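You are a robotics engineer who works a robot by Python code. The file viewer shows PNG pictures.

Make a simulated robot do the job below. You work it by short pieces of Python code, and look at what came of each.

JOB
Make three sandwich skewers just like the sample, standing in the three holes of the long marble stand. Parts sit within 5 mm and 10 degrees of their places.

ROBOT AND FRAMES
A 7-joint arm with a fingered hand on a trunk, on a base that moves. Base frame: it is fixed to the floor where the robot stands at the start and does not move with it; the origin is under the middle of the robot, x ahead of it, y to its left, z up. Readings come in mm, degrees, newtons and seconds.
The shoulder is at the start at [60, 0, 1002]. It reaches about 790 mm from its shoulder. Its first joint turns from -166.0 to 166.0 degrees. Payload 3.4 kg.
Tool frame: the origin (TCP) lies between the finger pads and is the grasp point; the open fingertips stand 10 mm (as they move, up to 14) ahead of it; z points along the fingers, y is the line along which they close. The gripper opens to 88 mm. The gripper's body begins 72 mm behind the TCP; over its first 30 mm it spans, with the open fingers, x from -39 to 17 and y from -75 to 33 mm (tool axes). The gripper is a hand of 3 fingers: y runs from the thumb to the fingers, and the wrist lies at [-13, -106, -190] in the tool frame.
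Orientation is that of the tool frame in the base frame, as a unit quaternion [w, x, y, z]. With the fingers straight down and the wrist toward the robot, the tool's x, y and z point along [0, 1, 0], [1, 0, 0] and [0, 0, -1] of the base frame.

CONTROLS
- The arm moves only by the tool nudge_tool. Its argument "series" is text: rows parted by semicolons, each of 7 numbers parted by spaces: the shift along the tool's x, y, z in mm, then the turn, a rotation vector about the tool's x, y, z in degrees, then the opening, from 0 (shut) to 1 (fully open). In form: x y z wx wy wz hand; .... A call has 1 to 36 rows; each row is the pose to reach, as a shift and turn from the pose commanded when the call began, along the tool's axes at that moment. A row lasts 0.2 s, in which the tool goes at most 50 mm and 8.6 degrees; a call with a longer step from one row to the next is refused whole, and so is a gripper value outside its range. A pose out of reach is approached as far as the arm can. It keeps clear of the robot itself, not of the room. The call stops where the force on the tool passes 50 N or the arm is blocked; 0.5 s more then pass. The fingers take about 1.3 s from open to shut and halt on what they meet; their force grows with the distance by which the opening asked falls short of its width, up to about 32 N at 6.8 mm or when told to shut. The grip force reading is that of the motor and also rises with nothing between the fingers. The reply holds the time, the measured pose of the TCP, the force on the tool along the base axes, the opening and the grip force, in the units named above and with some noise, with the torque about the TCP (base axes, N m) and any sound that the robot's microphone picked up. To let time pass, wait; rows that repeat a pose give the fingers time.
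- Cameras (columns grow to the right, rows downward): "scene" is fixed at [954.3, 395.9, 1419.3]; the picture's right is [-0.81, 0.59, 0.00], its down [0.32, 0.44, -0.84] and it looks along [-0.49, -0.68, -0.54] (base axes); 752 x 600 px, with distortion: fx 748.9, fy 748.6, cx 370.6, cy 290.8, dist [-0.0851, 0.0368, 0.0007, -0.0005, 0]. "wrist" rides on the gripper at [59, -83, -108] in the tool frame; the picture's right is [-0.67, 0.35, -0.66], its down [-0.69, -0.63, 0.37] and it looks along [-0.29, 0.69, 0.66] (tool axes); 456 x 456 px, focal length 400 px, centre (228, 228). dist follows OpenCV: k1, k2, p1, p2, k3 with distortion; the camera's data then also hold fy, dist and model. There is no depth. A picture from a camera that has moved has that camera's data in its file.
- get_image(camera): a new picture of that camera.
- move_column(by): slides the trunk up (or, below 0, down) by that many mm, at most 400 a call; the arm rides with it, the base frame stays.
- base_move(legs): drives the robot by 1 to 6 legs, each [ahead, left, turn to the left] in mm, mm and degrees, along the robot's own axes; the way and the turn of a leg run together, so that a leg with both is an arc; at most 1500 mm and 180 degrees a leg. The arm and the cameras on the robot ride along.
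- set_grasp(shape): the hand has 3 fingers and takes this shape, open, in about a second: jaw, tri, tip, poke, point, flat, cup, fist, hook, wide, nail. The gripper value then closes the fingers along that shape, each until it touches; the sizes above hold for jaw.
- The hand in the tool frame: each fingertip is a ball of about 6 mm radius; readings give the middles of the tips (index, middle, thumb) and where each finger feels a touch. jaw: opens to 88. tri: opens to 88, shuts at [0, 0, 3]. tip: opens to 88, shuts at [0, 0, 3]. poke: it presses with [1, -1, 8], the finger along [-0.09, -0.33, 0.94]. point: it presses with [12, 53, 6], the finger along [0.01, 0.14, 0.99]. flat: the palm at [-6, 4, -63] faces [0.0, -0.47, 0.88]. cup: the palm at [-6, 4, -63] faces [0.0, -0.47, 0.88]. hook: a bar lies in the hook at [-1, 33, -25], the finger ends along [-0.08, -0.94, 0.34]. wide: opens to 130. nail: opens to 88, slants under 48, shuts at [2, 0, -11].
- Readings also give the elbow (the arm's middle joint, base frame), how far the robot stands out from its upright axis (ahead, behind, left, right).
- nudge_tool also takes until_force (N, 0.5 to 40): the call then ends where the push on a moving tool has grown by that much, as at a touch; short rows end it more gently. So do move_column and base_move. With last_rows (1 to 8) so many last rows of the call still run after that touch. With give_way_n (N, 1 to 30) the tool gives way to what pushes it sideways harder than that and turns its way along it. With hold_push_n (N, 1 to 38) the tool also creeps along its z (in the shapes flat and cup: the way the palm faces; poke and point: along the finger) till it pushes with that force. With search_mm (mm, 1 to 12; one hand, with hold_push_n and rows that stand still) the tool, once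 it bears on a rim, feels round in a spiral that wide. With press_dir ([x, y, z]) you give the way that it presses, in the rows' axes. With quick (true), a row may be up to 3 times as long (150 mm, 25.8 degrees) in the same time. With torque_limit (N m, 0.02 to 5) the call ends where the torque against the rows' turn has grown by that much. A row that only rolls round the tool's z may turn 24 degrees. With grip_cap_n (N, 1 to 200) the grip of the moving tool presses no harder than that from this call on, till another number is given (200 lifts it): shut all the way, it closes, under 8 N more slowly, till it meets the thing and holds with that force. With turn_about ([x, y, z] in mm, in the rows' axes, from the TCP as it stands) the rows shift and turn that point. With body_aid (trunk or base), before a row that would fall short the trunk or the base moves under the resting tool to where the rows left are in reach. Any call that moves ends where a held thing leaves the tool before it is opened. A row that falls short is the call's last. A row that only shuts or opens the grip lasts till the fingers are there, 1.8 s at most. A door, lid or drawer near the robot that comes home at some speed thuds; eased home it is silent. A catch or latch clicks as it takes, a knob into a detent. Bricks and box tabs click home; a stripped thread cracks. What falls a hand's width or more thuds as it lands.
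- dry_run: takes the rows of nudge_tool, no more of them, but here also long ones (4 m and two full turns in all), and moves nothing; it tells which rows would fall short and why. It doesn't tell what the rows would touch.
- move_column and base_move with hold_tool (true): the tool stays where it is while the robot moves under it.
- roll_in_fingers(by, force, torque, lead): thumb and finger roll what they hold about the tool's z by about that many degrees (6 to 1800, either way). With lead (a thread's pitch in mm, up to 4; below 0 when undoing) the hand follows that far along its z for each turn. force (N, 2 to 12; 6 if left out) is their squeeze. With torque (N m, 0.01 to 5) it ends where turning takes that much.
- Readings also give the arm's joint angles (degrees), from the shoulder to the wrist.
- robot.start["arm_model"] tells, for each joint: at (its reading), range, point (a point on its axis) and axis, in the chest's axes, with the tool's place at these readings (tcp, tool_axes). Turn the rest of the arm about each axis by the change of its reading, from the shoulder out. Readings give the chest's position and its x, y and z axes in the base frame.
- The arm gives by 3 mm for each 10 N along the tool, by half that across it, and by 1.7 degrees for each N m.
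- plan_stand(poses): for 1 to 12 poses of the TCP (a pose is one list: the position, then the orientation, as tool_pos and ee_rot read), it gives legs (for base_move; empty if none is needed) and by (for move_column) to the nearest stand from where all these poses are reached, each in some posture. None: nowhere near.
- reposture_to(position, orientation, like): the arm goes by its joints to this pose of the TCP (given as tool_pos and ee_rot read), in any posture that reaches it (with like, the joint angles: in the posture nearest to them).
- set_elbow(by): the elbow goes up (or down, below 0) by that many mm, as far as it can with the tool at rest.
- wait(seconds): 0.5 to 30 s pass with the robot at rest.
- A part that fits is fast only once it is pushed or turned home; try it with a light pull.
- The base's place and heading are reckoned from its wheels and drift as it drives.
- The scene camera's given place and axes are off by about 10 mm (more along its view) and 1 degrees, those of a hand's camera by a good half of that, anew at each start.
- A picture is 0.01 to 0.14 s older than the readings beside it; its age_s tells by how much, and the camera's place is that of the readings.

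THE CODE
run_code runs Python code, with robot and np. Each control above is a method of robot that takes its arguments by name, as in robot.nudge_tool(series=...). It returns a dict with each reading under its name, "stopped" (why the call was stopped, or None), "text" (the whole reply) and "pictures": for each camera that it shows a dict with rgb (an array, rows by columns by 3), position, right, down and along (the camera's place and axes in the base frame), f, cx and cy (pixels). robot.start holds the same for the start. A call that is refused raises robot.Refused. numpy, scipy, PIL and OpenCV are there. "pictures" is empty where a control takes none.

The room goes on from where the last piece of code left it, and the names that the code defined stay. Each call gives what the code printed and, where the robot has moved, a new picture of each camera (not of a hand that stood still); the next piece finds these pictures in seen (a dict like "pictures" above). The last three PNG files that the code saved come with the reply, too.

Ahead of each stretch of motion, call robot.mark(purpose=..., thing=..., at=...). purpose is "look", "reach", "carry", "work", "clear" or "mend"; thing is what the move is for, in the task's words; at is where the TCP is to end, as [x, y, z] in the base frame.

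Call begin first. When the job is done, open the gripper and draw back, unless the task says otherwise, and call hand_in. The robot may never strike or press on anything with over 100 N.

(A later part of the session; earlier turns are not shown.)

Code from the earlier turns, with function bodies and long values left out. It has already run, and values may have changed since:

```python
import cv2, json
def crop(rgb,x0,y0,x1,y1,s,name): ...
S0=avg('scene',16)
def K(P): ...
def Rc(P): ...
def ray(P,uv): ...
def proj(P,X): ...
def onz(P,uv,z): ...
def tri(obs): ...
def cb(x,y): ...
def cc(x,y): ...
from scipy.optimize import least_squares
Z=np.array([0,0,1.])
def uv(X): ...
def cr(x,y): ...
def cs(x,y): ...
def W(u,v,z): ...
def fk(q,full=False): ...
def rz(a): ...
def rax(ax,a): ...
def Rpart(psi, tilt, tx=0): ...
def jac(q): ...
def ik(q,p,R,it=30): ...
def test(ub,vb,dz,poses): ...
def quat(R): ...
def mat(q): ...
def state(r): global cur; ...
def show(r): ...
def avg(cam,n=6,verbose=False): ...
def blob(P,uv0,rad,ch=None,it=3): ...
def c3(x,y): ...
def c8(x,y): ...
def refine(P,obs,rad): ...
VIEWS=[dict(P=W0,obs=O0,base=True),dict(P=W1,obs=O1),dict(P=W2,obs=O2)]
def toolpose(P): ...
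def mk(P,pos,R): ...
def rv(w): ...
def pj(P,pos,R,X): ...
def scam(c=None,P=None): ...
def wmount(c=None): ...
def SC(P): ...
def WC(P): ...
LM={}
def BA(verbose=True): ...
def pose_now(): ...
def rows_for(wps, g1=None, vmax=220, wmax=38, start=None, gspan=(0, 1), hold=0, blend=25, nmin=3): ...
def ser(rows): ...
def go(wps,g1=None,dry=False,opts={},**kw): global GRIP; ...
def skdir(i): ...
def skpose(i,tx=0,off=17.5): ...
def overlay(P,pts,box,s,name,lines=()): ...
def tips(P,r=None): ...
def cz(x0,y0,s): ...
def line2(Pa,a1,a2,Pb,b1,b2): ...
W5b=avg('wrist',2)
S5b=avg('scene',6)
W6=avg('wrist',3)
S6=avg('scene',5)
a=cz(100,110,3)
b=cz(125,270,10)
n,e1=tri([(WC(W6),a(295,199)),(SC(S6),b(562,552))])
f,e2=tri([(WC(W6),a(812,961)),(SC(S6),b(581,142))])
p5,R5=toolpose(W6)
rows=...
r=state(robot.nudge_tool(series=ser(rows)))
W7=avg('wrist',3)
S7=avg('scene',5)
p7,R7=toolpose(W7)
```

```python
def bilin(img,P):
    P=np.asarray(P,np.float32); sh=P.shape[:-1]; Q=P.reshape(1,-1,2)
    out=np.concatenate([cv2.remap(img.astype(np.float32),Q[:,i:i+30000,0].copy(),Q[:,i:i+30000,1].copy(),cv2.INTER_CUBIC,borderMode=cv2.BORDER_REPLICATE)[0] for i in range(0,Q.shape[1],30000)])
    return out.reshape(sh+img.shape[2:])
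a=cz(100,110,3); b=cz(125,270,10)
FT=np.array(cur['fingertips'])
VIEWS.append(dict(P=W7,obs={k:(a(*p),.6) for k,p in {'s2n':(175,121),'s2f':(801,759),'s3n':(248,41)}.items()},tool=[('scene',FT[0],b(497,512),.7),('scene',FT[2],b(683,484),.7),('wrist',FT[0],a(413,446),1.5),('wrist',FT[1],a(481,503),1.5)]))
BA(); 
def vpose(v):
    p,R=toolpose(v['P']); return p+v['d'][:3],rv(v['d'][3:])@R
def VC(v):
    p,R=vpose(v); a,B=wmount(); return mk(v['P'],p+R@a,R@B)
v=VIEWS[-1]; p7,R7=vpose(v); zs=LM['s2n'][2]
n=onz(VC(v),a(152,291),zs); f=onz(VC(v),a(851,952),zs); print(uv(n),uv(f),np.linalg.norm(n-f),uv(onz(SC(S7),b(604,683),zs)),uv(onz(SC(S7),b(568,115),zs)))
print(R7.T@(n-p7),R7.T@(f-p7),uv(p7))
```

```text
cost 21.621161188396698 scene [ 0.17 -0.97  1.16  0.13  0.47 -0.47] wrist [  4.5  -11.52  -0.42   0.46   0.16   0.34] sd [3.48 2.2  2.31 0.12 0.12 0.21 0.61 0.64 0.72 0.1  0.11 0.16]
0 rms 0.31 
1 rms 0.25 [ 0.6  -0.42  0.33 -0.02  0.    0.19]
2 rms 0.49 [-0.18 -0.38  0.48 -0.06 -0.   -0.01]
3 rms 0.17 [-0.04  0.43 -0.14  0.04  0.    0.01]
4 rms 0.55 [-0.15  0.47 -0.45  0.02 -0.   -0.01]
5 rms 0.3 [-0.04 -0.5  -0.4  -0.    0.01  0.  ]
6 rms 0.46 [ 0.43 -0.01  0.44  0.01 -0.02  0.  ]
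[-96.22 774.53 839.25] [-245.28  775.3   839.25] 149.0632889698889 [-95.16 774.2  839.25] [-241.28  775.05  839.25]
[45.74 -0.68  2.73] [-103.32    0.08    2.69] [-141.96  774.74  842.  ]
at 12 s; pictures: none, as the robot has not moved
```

```python
robot.mark(purpose='mend',thing='first skewer',at=list(p7+0.6*Z))
d=[0,-.3,-.6,0,0,0]
rows=[d+[8/88],d+[3.6/88]]+[d+[3.6/88]]*4
r=state(robot.nudge_tool(series=ser(rows),grip_cap_n=4)); GRIP=3.6/88; print(r['text'])
W8=avg('wrist',3); S8=avg('scene',5)
overlay(WC(W8),tips(W8)+list(LM.values()),(100,110,400,456),3,'a.png');
overlay(SC(S8),tips(W8)+list(LM.values()),(125,270,225,360),10,'b.png');
```

```text
time_s: 14.3
tool_pos: [657.9, -430.1, 842.9]
ee_rot: [0.073, 0.83, 0.551, 0.049]
wrist_force: [0.4, -0.1, 0.3]
mean force: [-0.13, 0.07, -0.08]
moment: [0.01, 0.03, -0.01]
width: 6.2
gripper_force: 3.2
shape: jaw
fingertips: [[5.2, 5.7, 2.9], [-9.3, 8.6, 3.2], [-0.9, -6.7, 1.7]]
touch: [[5.2, 1.9, 4.2], -, [-0.2, -2.5, 3.5]]
joint angles: [27.3, 30.6, 7.9, 88.2, 35.5, 20.3, -50.5]
elbow: [308.9, -200.1, 1129.3]
joints allow a turn about the tool's z of: [110.0, -70.0]
trunk travel left (down, up): [-395.0, 195.0]
robot x, y, heading: [148.2, -57.6, -22.2]
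stands out: [656.0, 273.0, 279.0, 268.0]
chest position: [143.1, -56.5, 920.6]
chest axes: [[0.9261, -0.3772, 0.0001], [0.3772, 0.9261, -0.0002], [0.0, 0.0003, 1.0]]
at 14 s; pictures: scene, wrist, a.png, b.png
```

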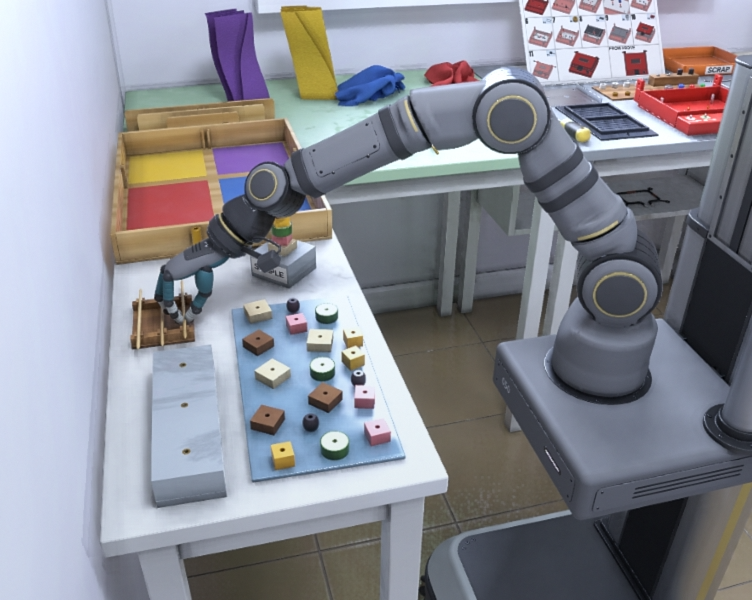

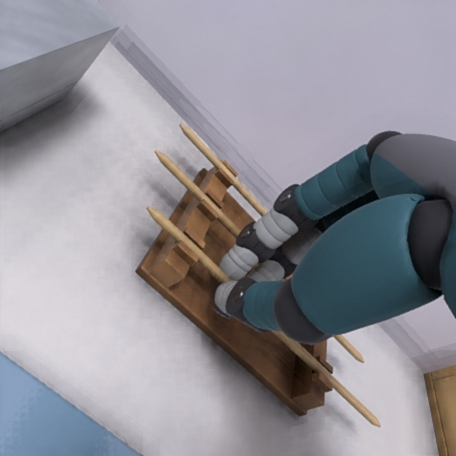

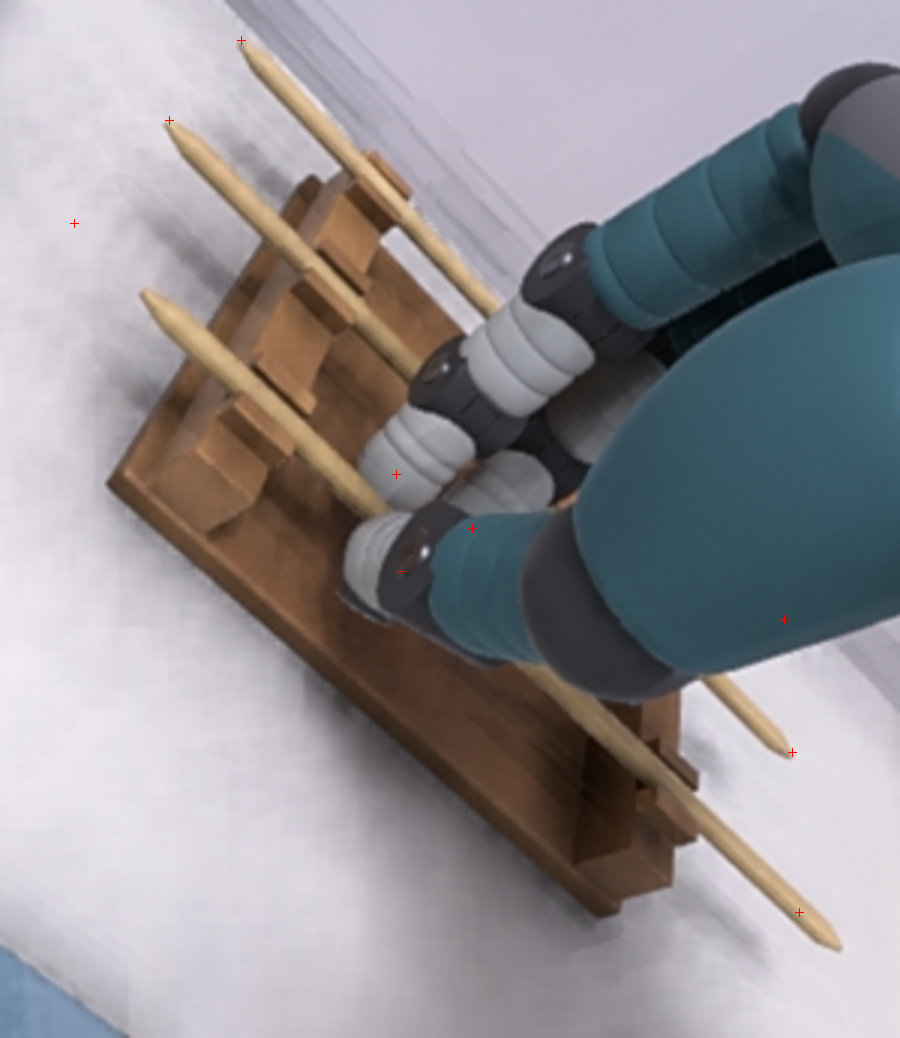

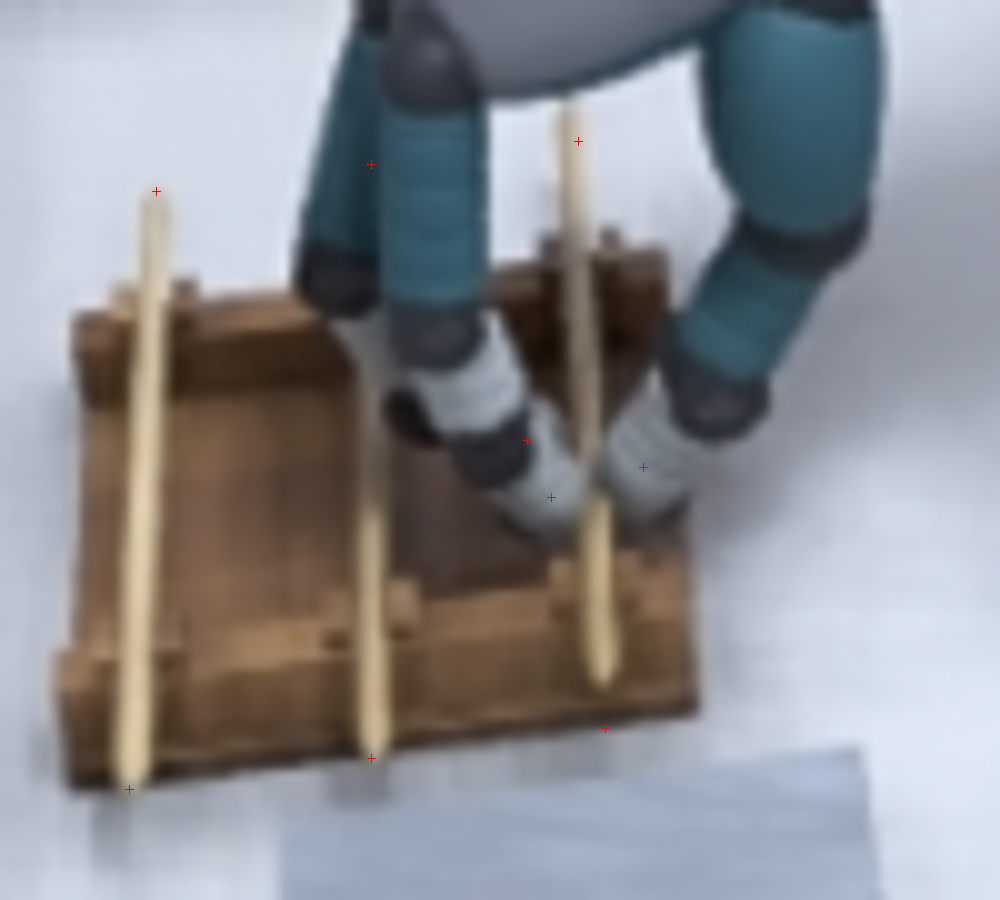

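```python
robot.mark(purpose='carry',thing='first skewer',at=list(LM['h1']+65*Z))
p8,R8=toolpose(W8)
r=go([(p8+3*Z,R8)],vmax=12,hold=2); print(r['fingertips'],r.get('touch'))
W9=avg('wrist',3); S9=avg('scene',5)
overlay(WC(W9),tips(W9)+list(LM.values()),(100,110,400,456),3,'a.png');
overlay(SC(S9),tips(W9)+list(LM.values()),(125,270,225,360),10,'b.png');
```

```text
stopped None t 15.8 uvz [-141.6  774.   844.8] F [0.2, 0.4, 0.0] w 6.2 gf 4.0 q [27.1, 30.0, 7.7, 88.5, 35.4, 20.5, -50.0]
   err [ 2.  -0.9 -1.4] [ 0.05 -0.04  0.06] n 7
[[5.2, 5.7, 2.9], [-9.3, 8.6, 3.2], [-0.9, -6.7, 1.7]] [[5.7, 2.6, 4.5], None, [0.0, -1.7, 4.3]]
at 16 s; pictures: scene, wrist, a.png, b.png
```

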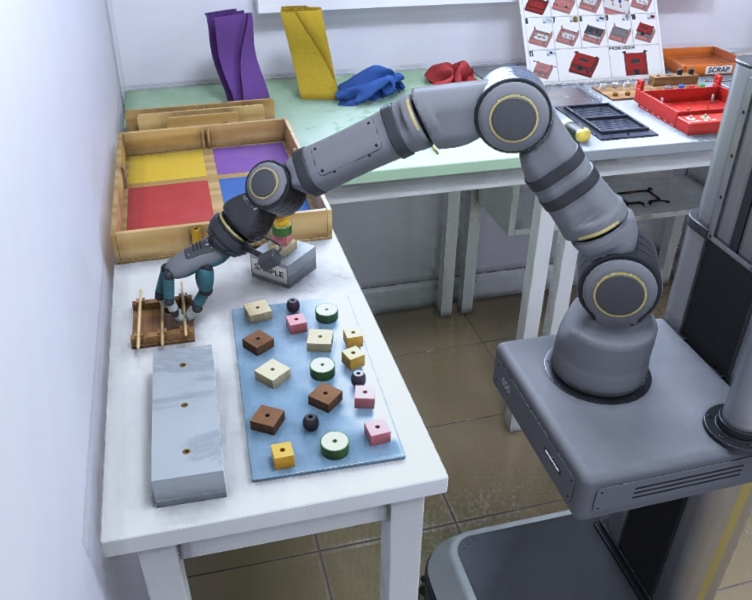

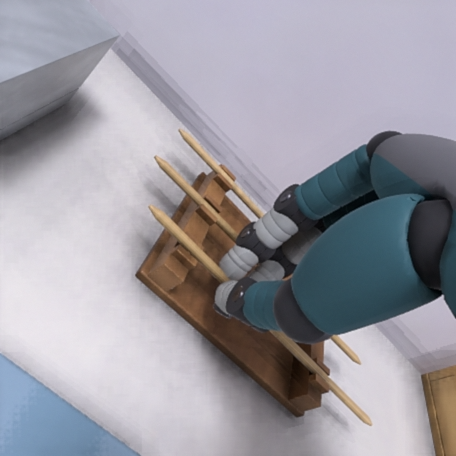

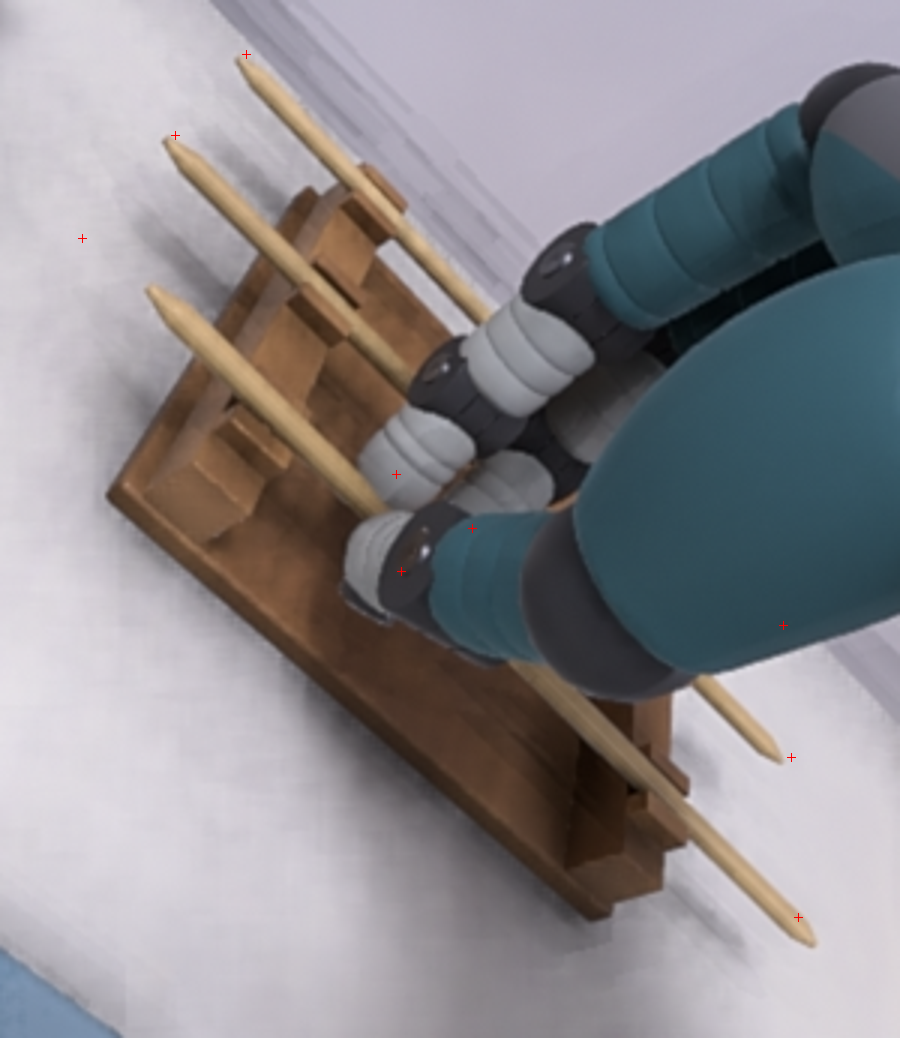

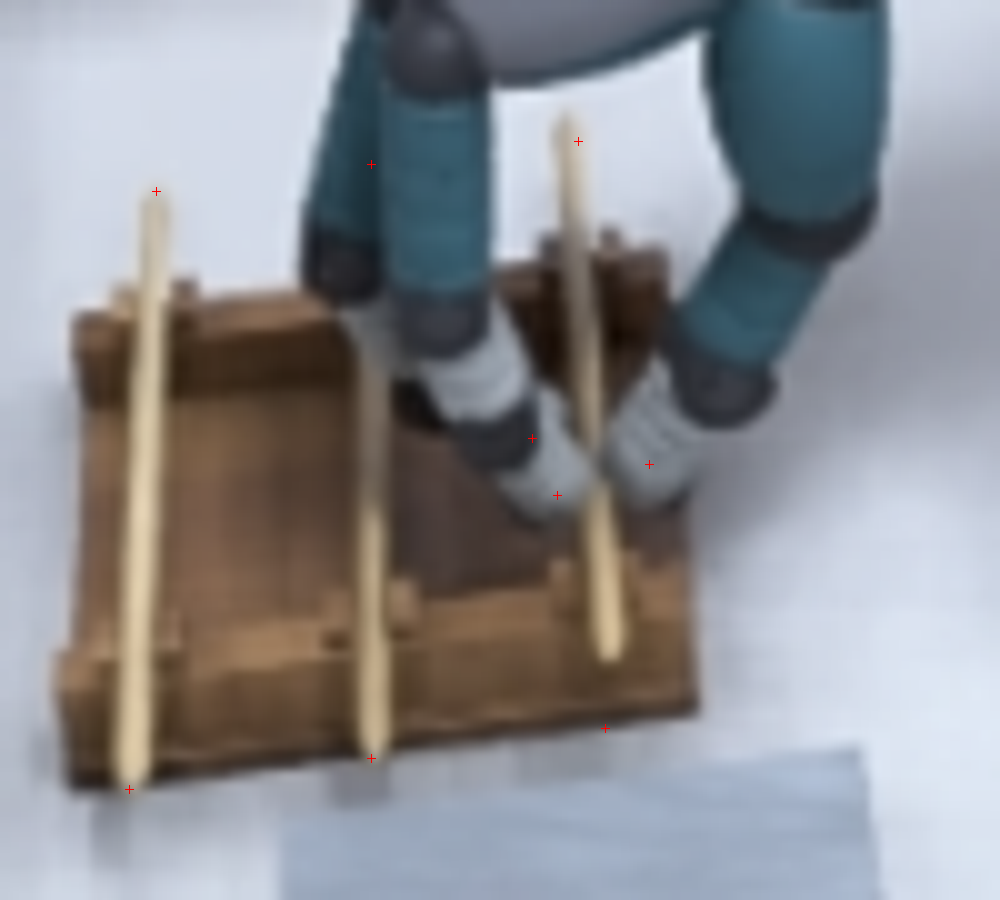

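```python
p9,R9=toolpose(W9)
r=go([(p9+16*Z,R9)],vmax=25,hold=2); print(r['fingertips'],r.get('touch'))
W10=avg('wrist',3); S10=avg('scene',5)
overlay(WC(W10),tips(W10)+list(LM.values()),(100,110,400,456),3,'a.png');
overlay(SC(S10),tips(W10)+list(LM.values()),(125,260,225,350),10,'b.png');
```

```text
stopped stopped in row 4: the held thing left the tool; the commanded pose is now the measured one t 17.0 uvz [-141.2  773.4  852.7] F [0.6, -0.3, 0.5] w 4.0 gf 3.8 q [26.4, 29.5, 6.8, 87.8, 34.6, 21.6, -48.8]
   err [-0.6  0.1 -8.5] [-0.05  0.03  0.01] n 8
[[4.7, 5.2, 3.3], [-8.7, 7.9, 2.8], [0.0, -5.4, 2.4]] None
at 17 s; pictures: scene, wrist, a.png, b.png
```

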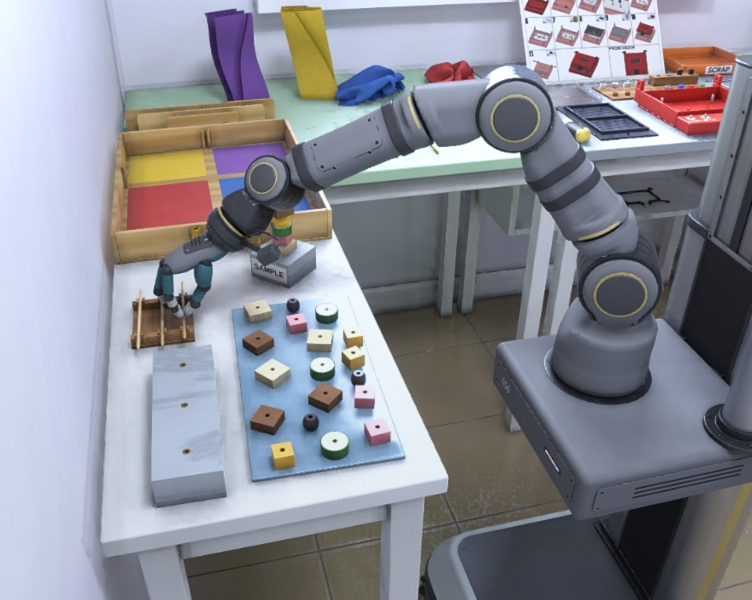

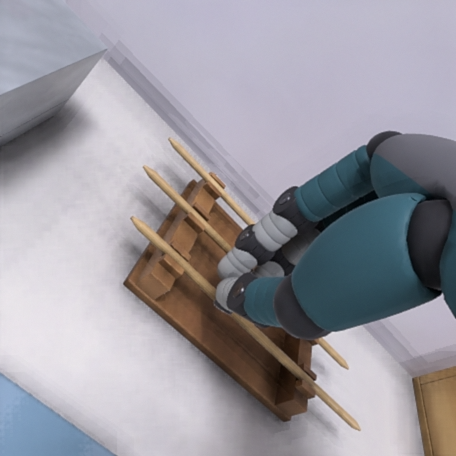

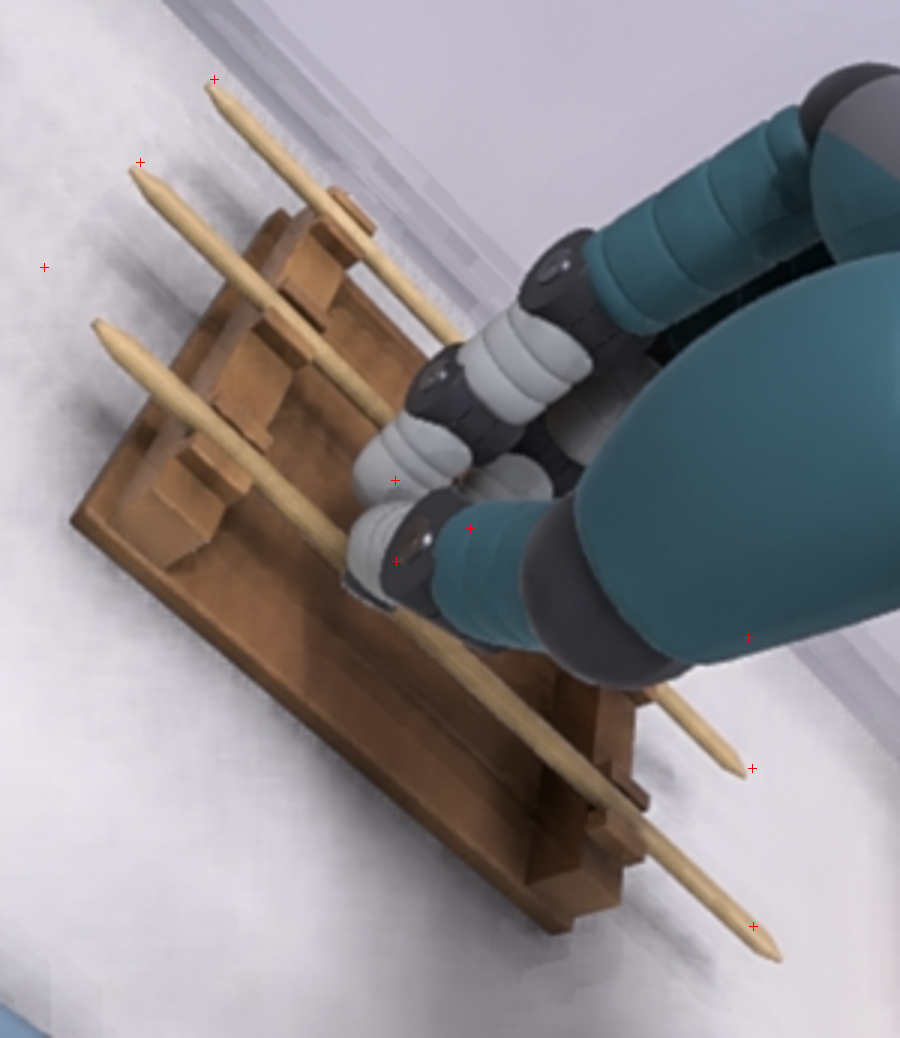

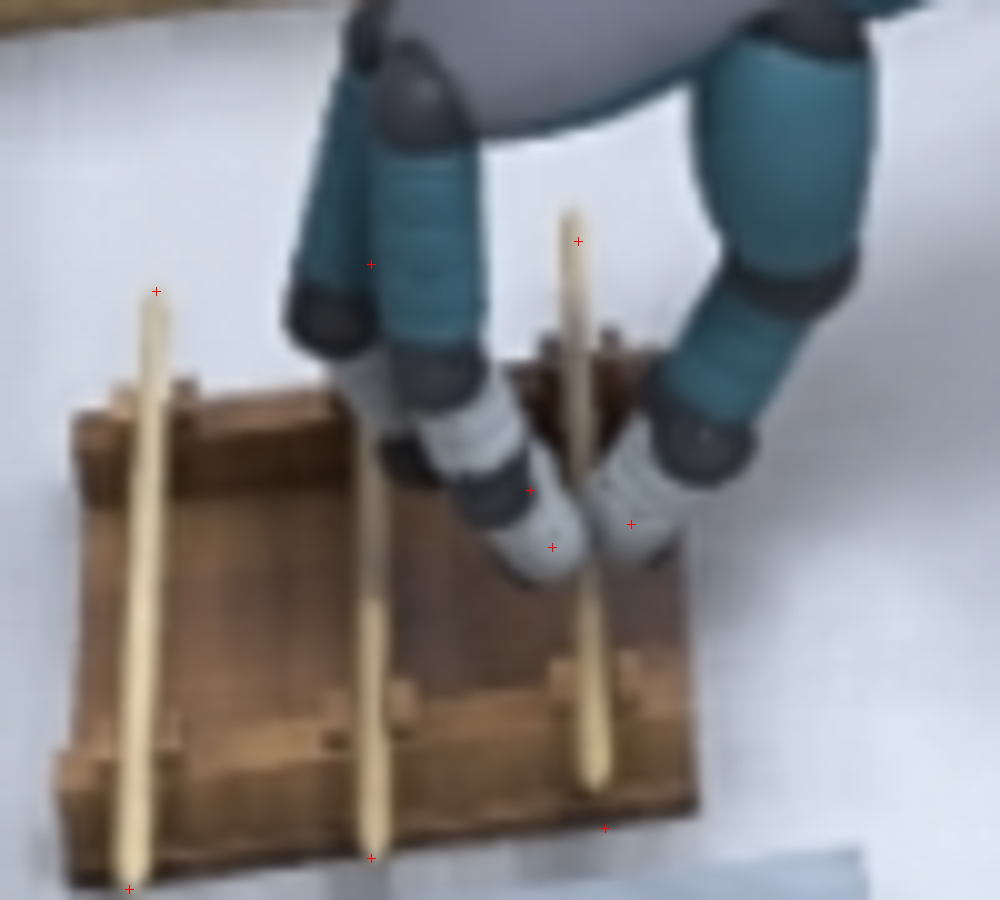

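```python
p10,R10=toolpose(W10)
robot.mark(purpose='mend',thing='first skewer',at=list(p10+12*Z))
r=go([(p10+12*Z,R10)],12/88,vmax=60)
r=state(robot.set_grasp(shape='nail')); GRIP=1.0; print(r['width'],r['fingertips'])
r=state(robot.nudge_tool(series=ser([[0,0,0,0,0,0,12/88]]*3))); GRIP=12/88; print(r['text'])
W11=avg('wrist',4); S11=avg('scene',8)
overlay(WC(W11),tips(W11),(150,170,370,390),5,'a.png');
overlay(SC(S11),tips(W11),(135,260,225,340),12,'b.png');
```

```text
stopped None t 18.4 uvz [-141.1  771.9  865.1] F [0.2, -0.7, -0.5] w 10.8 gf 0.0 q [25.4, 28.6, 5.5, 86.7, 33.4, 23.5, -46.8]
   err [ 0.3 -1.   1.1] [-0.08  0.09  0.01] n 4
85.6 [[-0.2, 49.2, 1.9], [-6.7, -3.5, -36.0], [-0.1, -49.3, 1.6]]
time_s: 22.1
tool_pos: [657.1, -428.9, 865.0]
ee_rot: [0.073, 0.83, 0.551, 0.049]
wrist_force: [-0.1, 0.2, 0.7]
mean force: [0.15, 0.09, 0.08]
moment: [0.01, 0.0, -0.02]
width: 11.9
gripper_force: 0.0
shape: nail
fingertips: [[2.7, 11.9, -11.1], [-6.1, -2.8, -39.8], [1.8, -14.0, -10.2]]
joint angles: [25.4, 28.6, 5.5, 86.7, 33.4, 23.5, -46.8]
elbow: [307.1, -191.1, 1136.2]
joints allow a turn about the tool's z of: [110.0, -70.0]
trunk travel left (down, up): [-395.0, 195.0]
robot x, y, heading: [148.2, -57.6, -22.2]
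stands out: [660.0, 273.0, 279.0, 268.0]
chest position: [143.2, -56.5, 920.6]
chest axes: [[0.9261, -0.3772, 0.0001], [0.3772, 0.9261, -0.0002], [0.0, 0.0002, 1.0]]
at 22 s; pictures: scene, wrist, a.png, b.png
```

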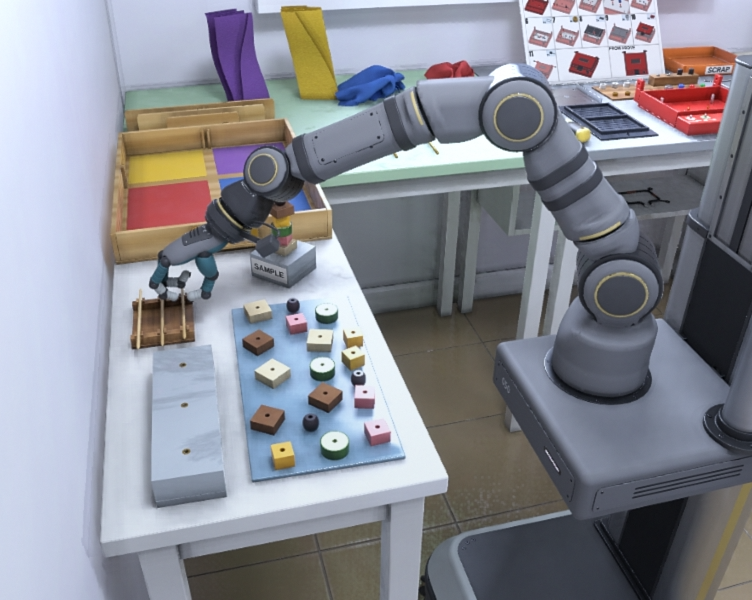

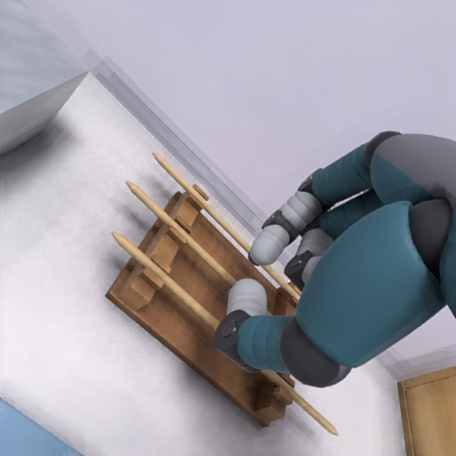

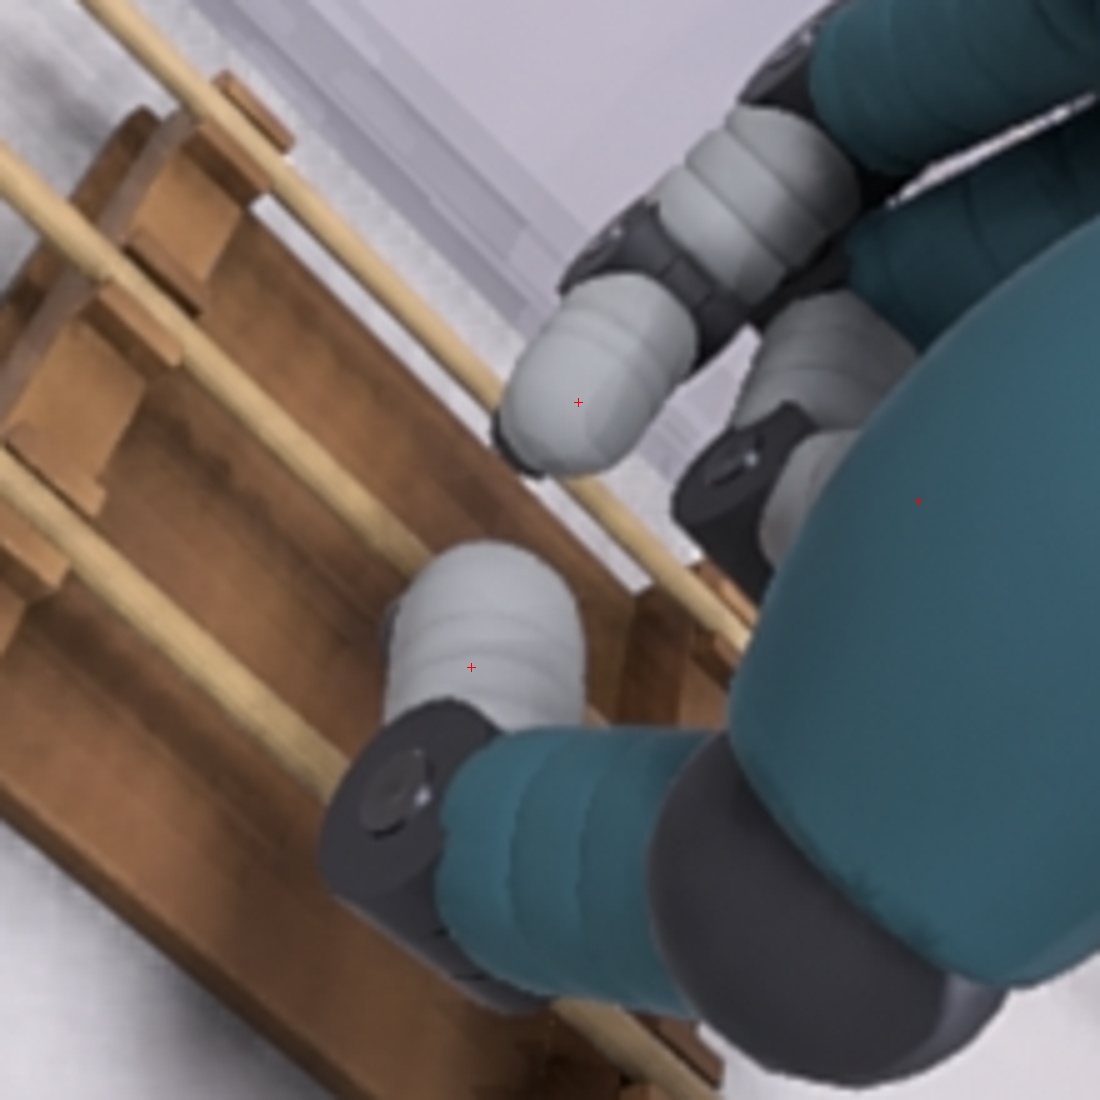

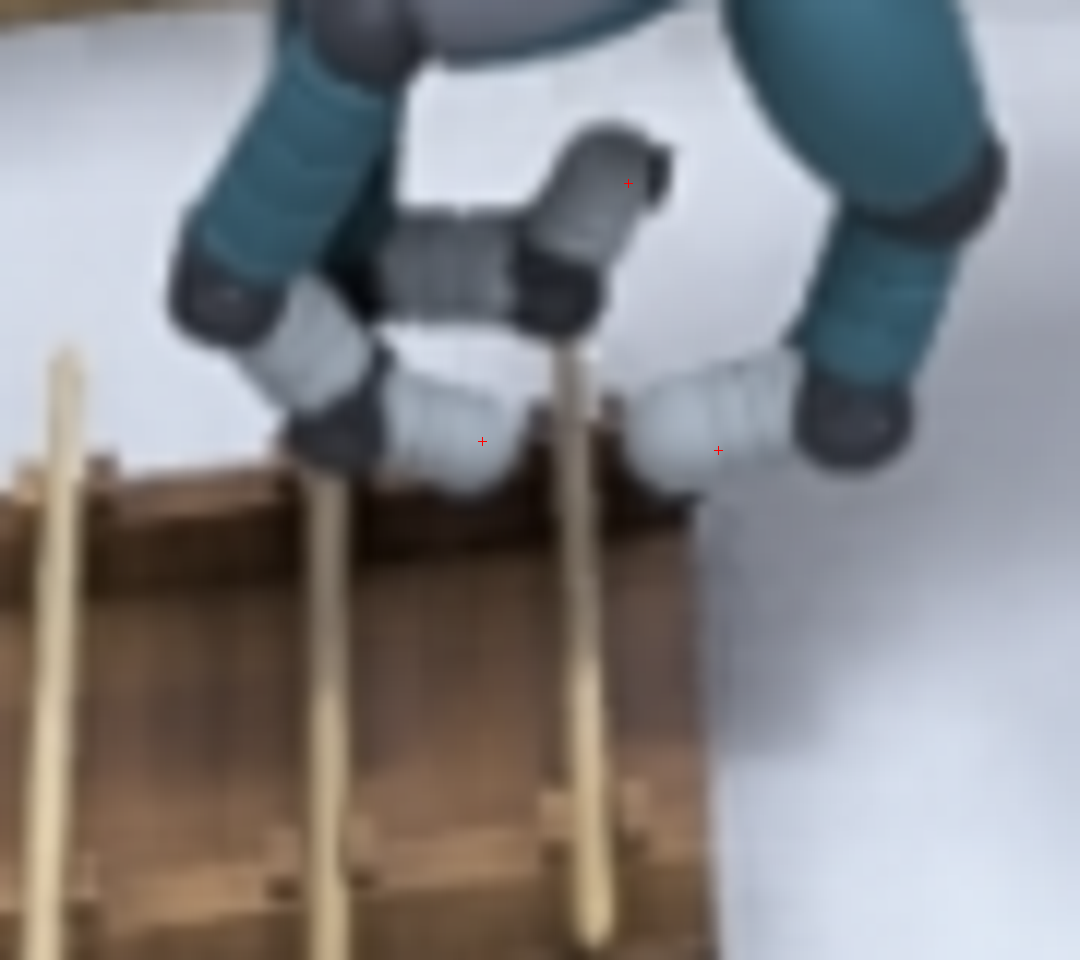

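```python
def locate(P,obs,sig=.7):
    # corrected tool pose from known landmarks
    p,R=toolpose(P); a,B=wmount()
    def res(d):
        pp=p+d[:3]; RR=rv(d[3:])@R
        return np.r_[np.concatenate([(pj(P,pp+RR@a,RR@B,LM[k] if isinstance(k,str) else k)[0]-px)/s for k,px,s in obs]),d/[sig,sig,sig,.08,.08,.08]]
    s=least_squares(res,np.zeros(6)); d=s.x; return p+d[:3],rv(d[3:])@R,d
def camat(P,p,R):
    a,B=wmount(); return mk(P,p+R@a,R@B)
p11,R11,d=locate(W11,[('s2n',np.array([127.0,181.3]),.8),('s3n',np.array([153.3,153.3]),.8)]); print(d)
c=camat(W11,p11,R11); n=onz(c,(112.3,232.5),zs); f=onz(c,(337.3,434),zs); print(uv(n),uv(f))
SK={1:(n,f),2:(LM['s2n'],LM['s2f']),3:(LM['s3n'],LM['s3f'])}
def skpose(i,tx,off):
    n,f=SK[i]; d=n-f; d[2]=0; d/=np.linalg.norm(d); R=np.array([d,np.cross(-Z,d),-Z]).T@rax([1,0,0],tx)
    return f+off*d,R
SK[1]=(W(uv(n)[0],774.6,zs),W(uv(f)[0],774.4,zs))
p,R=skpose(1,-20,95); pg=p-R@np.array([2.3,-.5,-7.5]); print(uv(pg))
overlay(c,[n,f,LM['s2n'],LM['s3n']],(90,130,370,456),3,'a.png')
go([(pg+14*Z,R),(pg,R)],9/88,vmax=60,wmax=20,blend=8,dry=True,start=(p11,R11))
```

```text
[ 0.88 -0.62  1.44  0.01 -0.03 -0.01]
[-93.94 774.74 839.25] [-243.61  774.44  839.25]
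[-150.91  777.56  832.37]
6 every row is in reach
fingertips at the last pose, as now bent (base frame): [[667.0, -441.0, 844.0], [641.0, -440.0, 866.0], [645.0, -432.0, 836.0]]
at 22 s; pictures: scene, wrist, a.png
```

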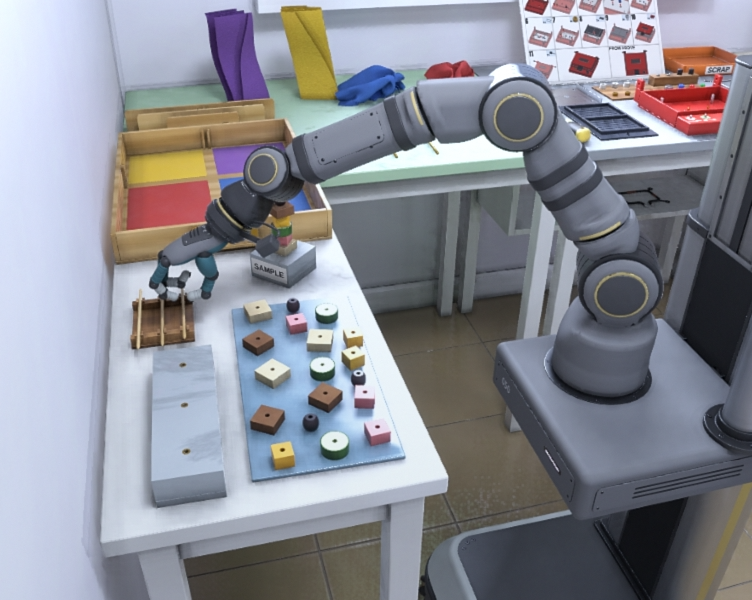

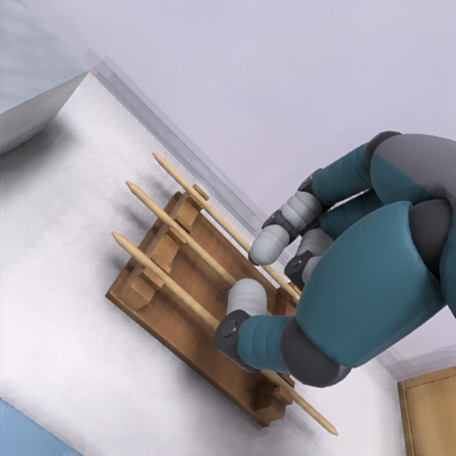

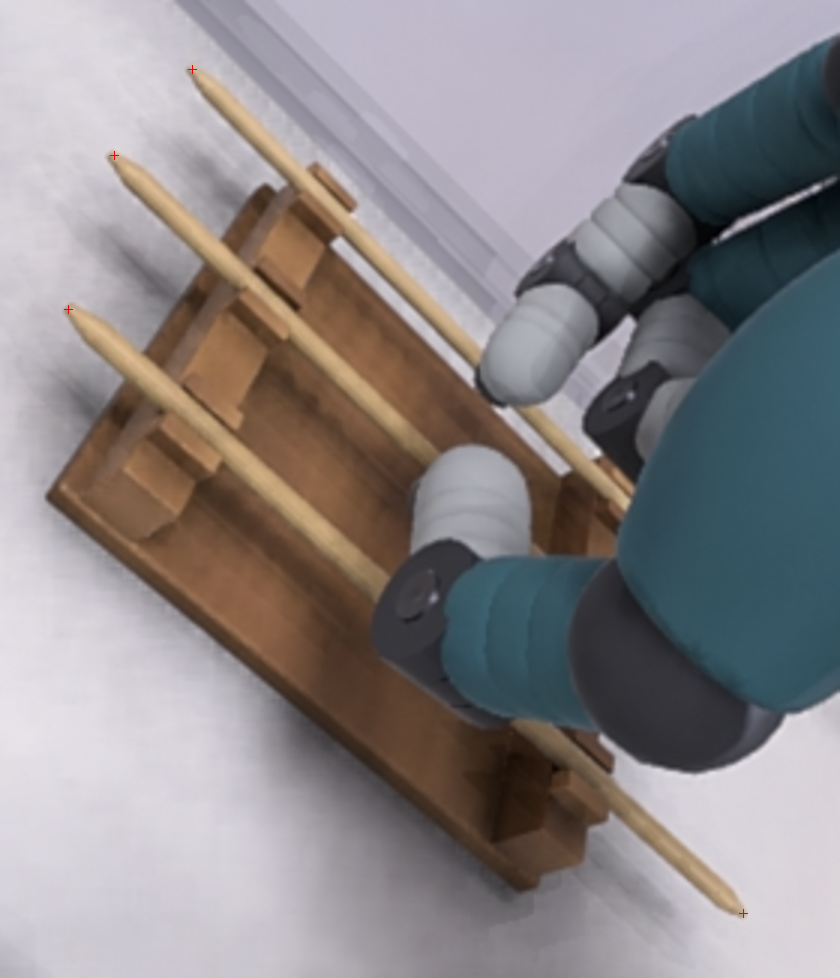

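```python
robot.mark(purpose='mend',thing='first skewer',at=list(pg))
r=go([(pg+14*Z,R),(pg,R)],8.8/88,vmax=50,wmax=20,blend=8,start=(p11,R11),hold=1,gspan=(0,.01)); print(r['fingertips'],r.get('touch'))
W12=avg('wrist',4); S12=avg('scene',8)
overlay(WC(W12),tips(W12)+[n,f,LM['s2n'],LM['s3n']],(110,110,410,440),3,'a.png');
overlay(SC(S12),tips(W12),(135,275,225,355),12,'b.png');
```

```text
stopped None t 24.6 uvz [-149.9  779.4  828.7] F [0.0, 0.1, -0.5] w 7.7 gf 0.0 q [54.4, 37.3, 40.4, 95.7, 50.4, 3.1, -80.3]
   err [ 2.9  1.3 -3.4] [0.06 0.2  0.05] n 8
[[2.9, 10.5, -9.8], [-6.7, -3.4, -39.0], [2.2, -11.4, -11.3]] None
at 25 s; pictures: scene, wrist, a.png, b.png
```

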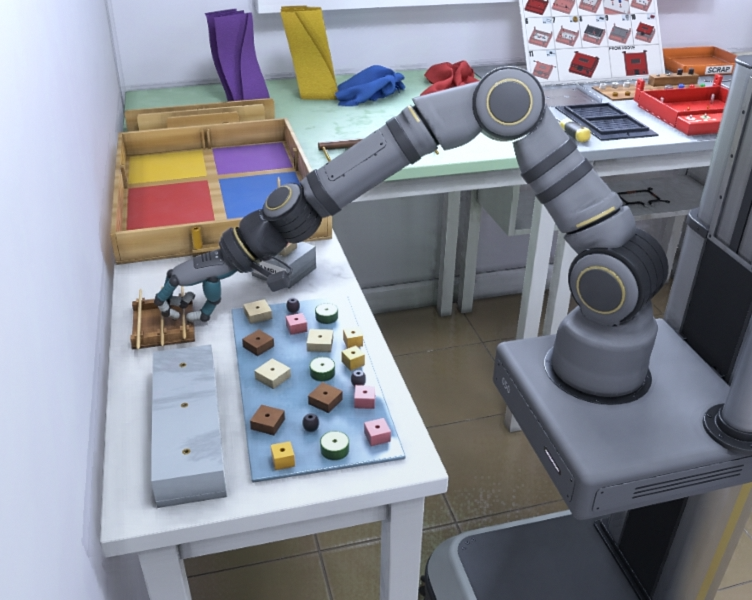

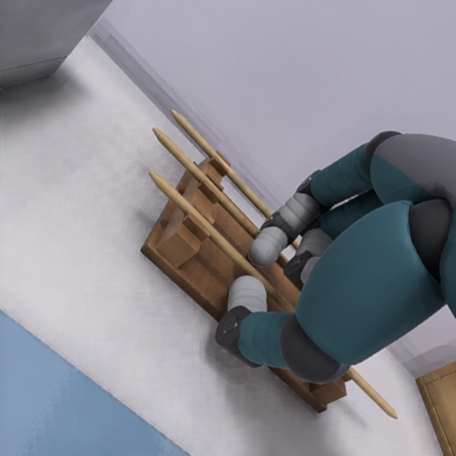

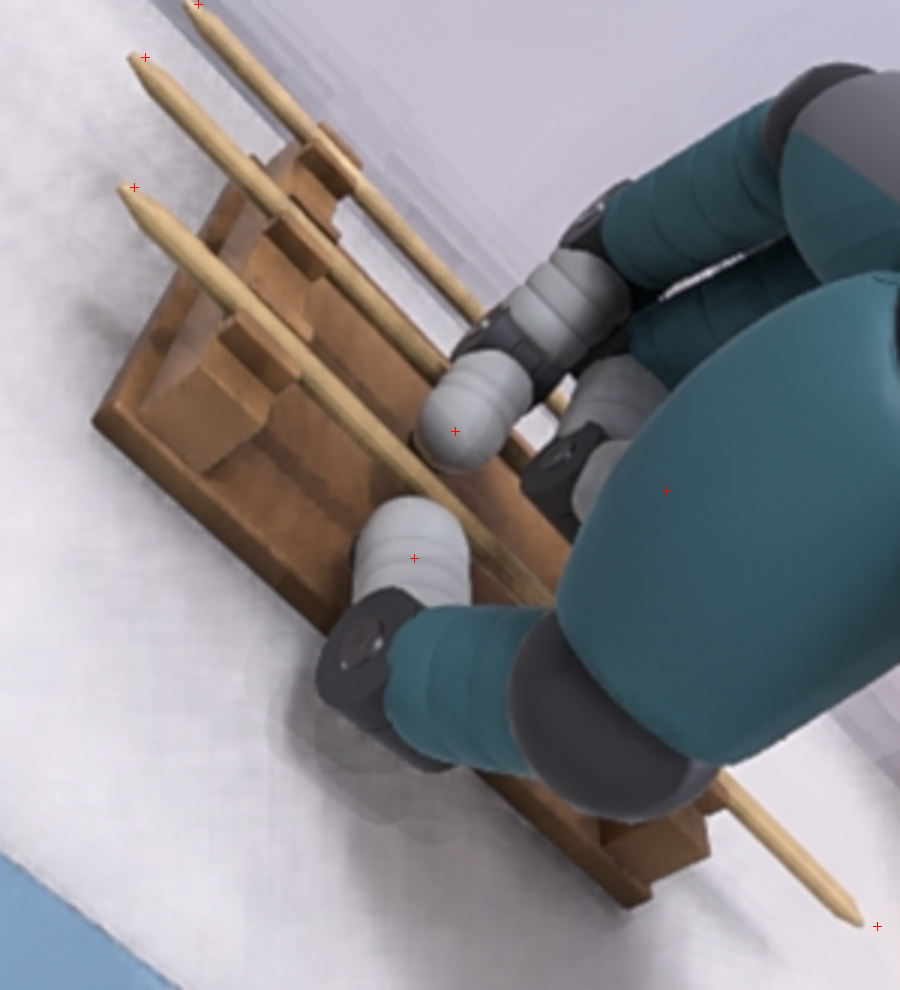

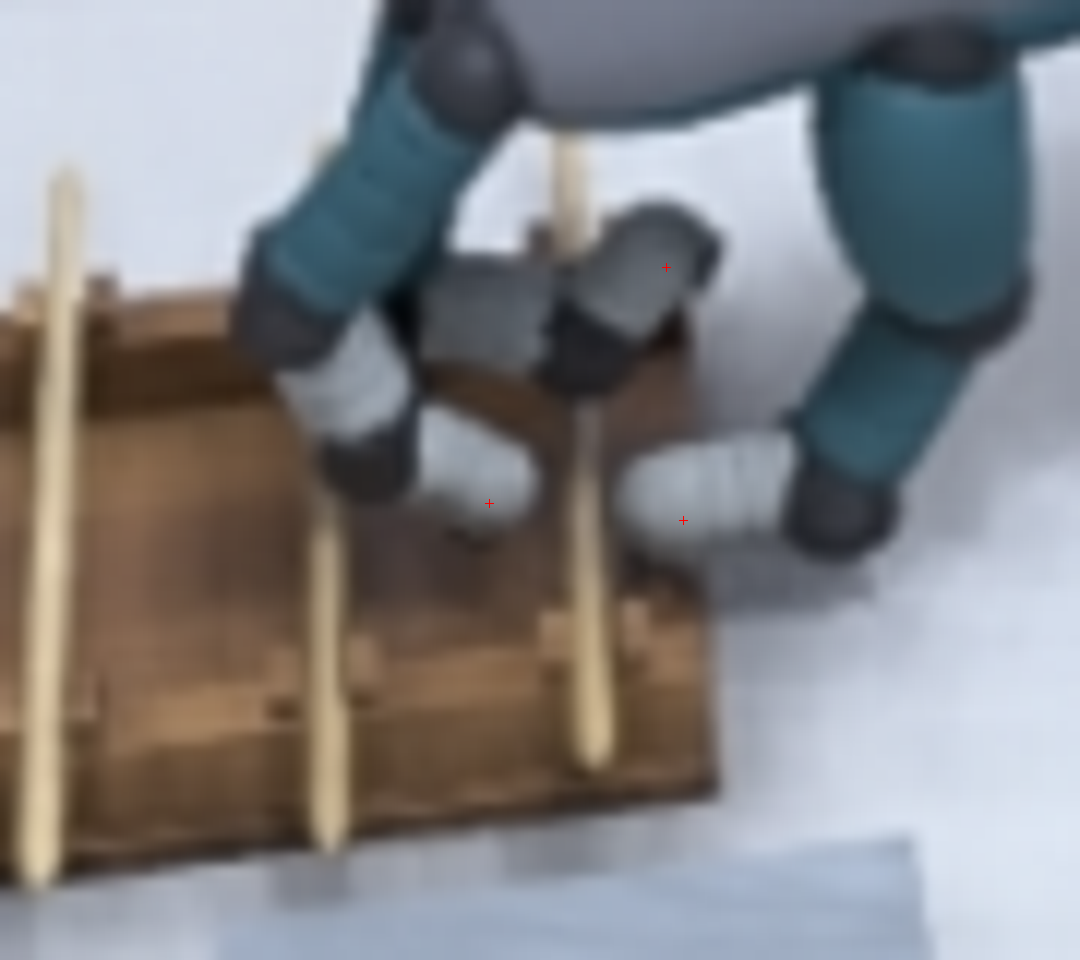

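```python
def locate(P,obs,sobs=(),sig=1.2):
    p,R=toolpose(P); a,B=wmount(); sp,sR=scam()
    def res(d):
        pp=p+d[:3]; RR=rv(d[3:])@R
        o=[(pj(P,pp+RR@a,RR@B,LM[k] if isinstance(k,str) else k)[0]-px)/s for k,px,s in obs]
        o+=[(pj(S0,sp,sR,pp+RR@np.array(X))[0]-px)/s for X,px,s in sobs]
        return np.r_[np.concatenate(o),d/[sig,sig,sig,.15,.15,.15]]
    s=least_squares(res,np.zeros(6)); d=s.x; print('locate res',s.fun.round(1)); return p+d[:3],rv(d[3:])@R,d
a=cz(110,110,3); b=cz(135,275,12); FT=np.array(cur['fingertips'])
p12,R12,d=locate(W12,[('s2n',a(130,54),.6),('s3n',a(184,1),.8),(n,a(121,186),.6),(f,a(862,924),.6)],[(FT[0],b(487,487),1),(FT[2],b(676,503),1)]); print(d,uv(p12))
print(R12.T@(SK[1][0]-p12),R12.T@(SK[1][1]-p12))
c=camat(W12,p12,R12)
for nm,pw,ps in[('index',a(459,428),b(487,487)),('thumb',a(413,550),b(676,503))]:
    X,e=tri([(c,pw),(SC(S12),ps)]); print(nm,R12.T@(X-p12),e)
```

```text
locate res [ 0.9  0.5  0.8  0.6 -1.5 -0.5  0.6 -0.3  0.   0.1  0.4  0.1 -0.4 -1.   1.  -0.8  0.2 -0.6]
[-0.49 -1.26  1.24 -0.12  0.03 -0.09] [-149.32  778.87  830.19]
[ 55.35  -1.01 -10.14] [-94.32  -1.04  -9.75]
index [  2.99  10.66 -10.21] [0.2285180682807898, 0.22851806828081764]
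thumb [  2.86 -10.79 -11.74] [0.11759784333705303, 0.11759784333729577]
at 25 s; pictures: none, as the robot has not moved
```

```python
d=[0,-.6,-2.4,0,0,0]
rows=[d+[GRIP],d+[GRIP],d+[0]]+[d+[0]]*3
r=state(robot.nudge_tool(series=ser(rows),grip_cap_n=5)); GRIP=0; show(r); print(r['fingertips'],r.get('touch'))
W13=avg('wrist',4); S13=avg('scene',8)
overlay(WC(W13),tips(W13),(110,110,410,440),3,'a.png');
overlay(SC(S13),[],(135,275,225,355),12,'b.png');
```

```text
stopped None t 26.4 uvz [-150.1  777.2  832.3] F [0.2, 0.4, 2.1] w 0.0 gf 5.1 q [54.6, 36.8, 40.4, 96.0, 50.5, 3.4, -80.1]
[[3.1, 5.2, -9.5], [-7.0, -2.2, -45.6], [2.4, -5.7, -12.0]] [[2.5, 0.9, -6.7], None, [0.9, -1.5, -8.3]]
at 26 s; pictures: scene, wrist, a.png, b.png
```

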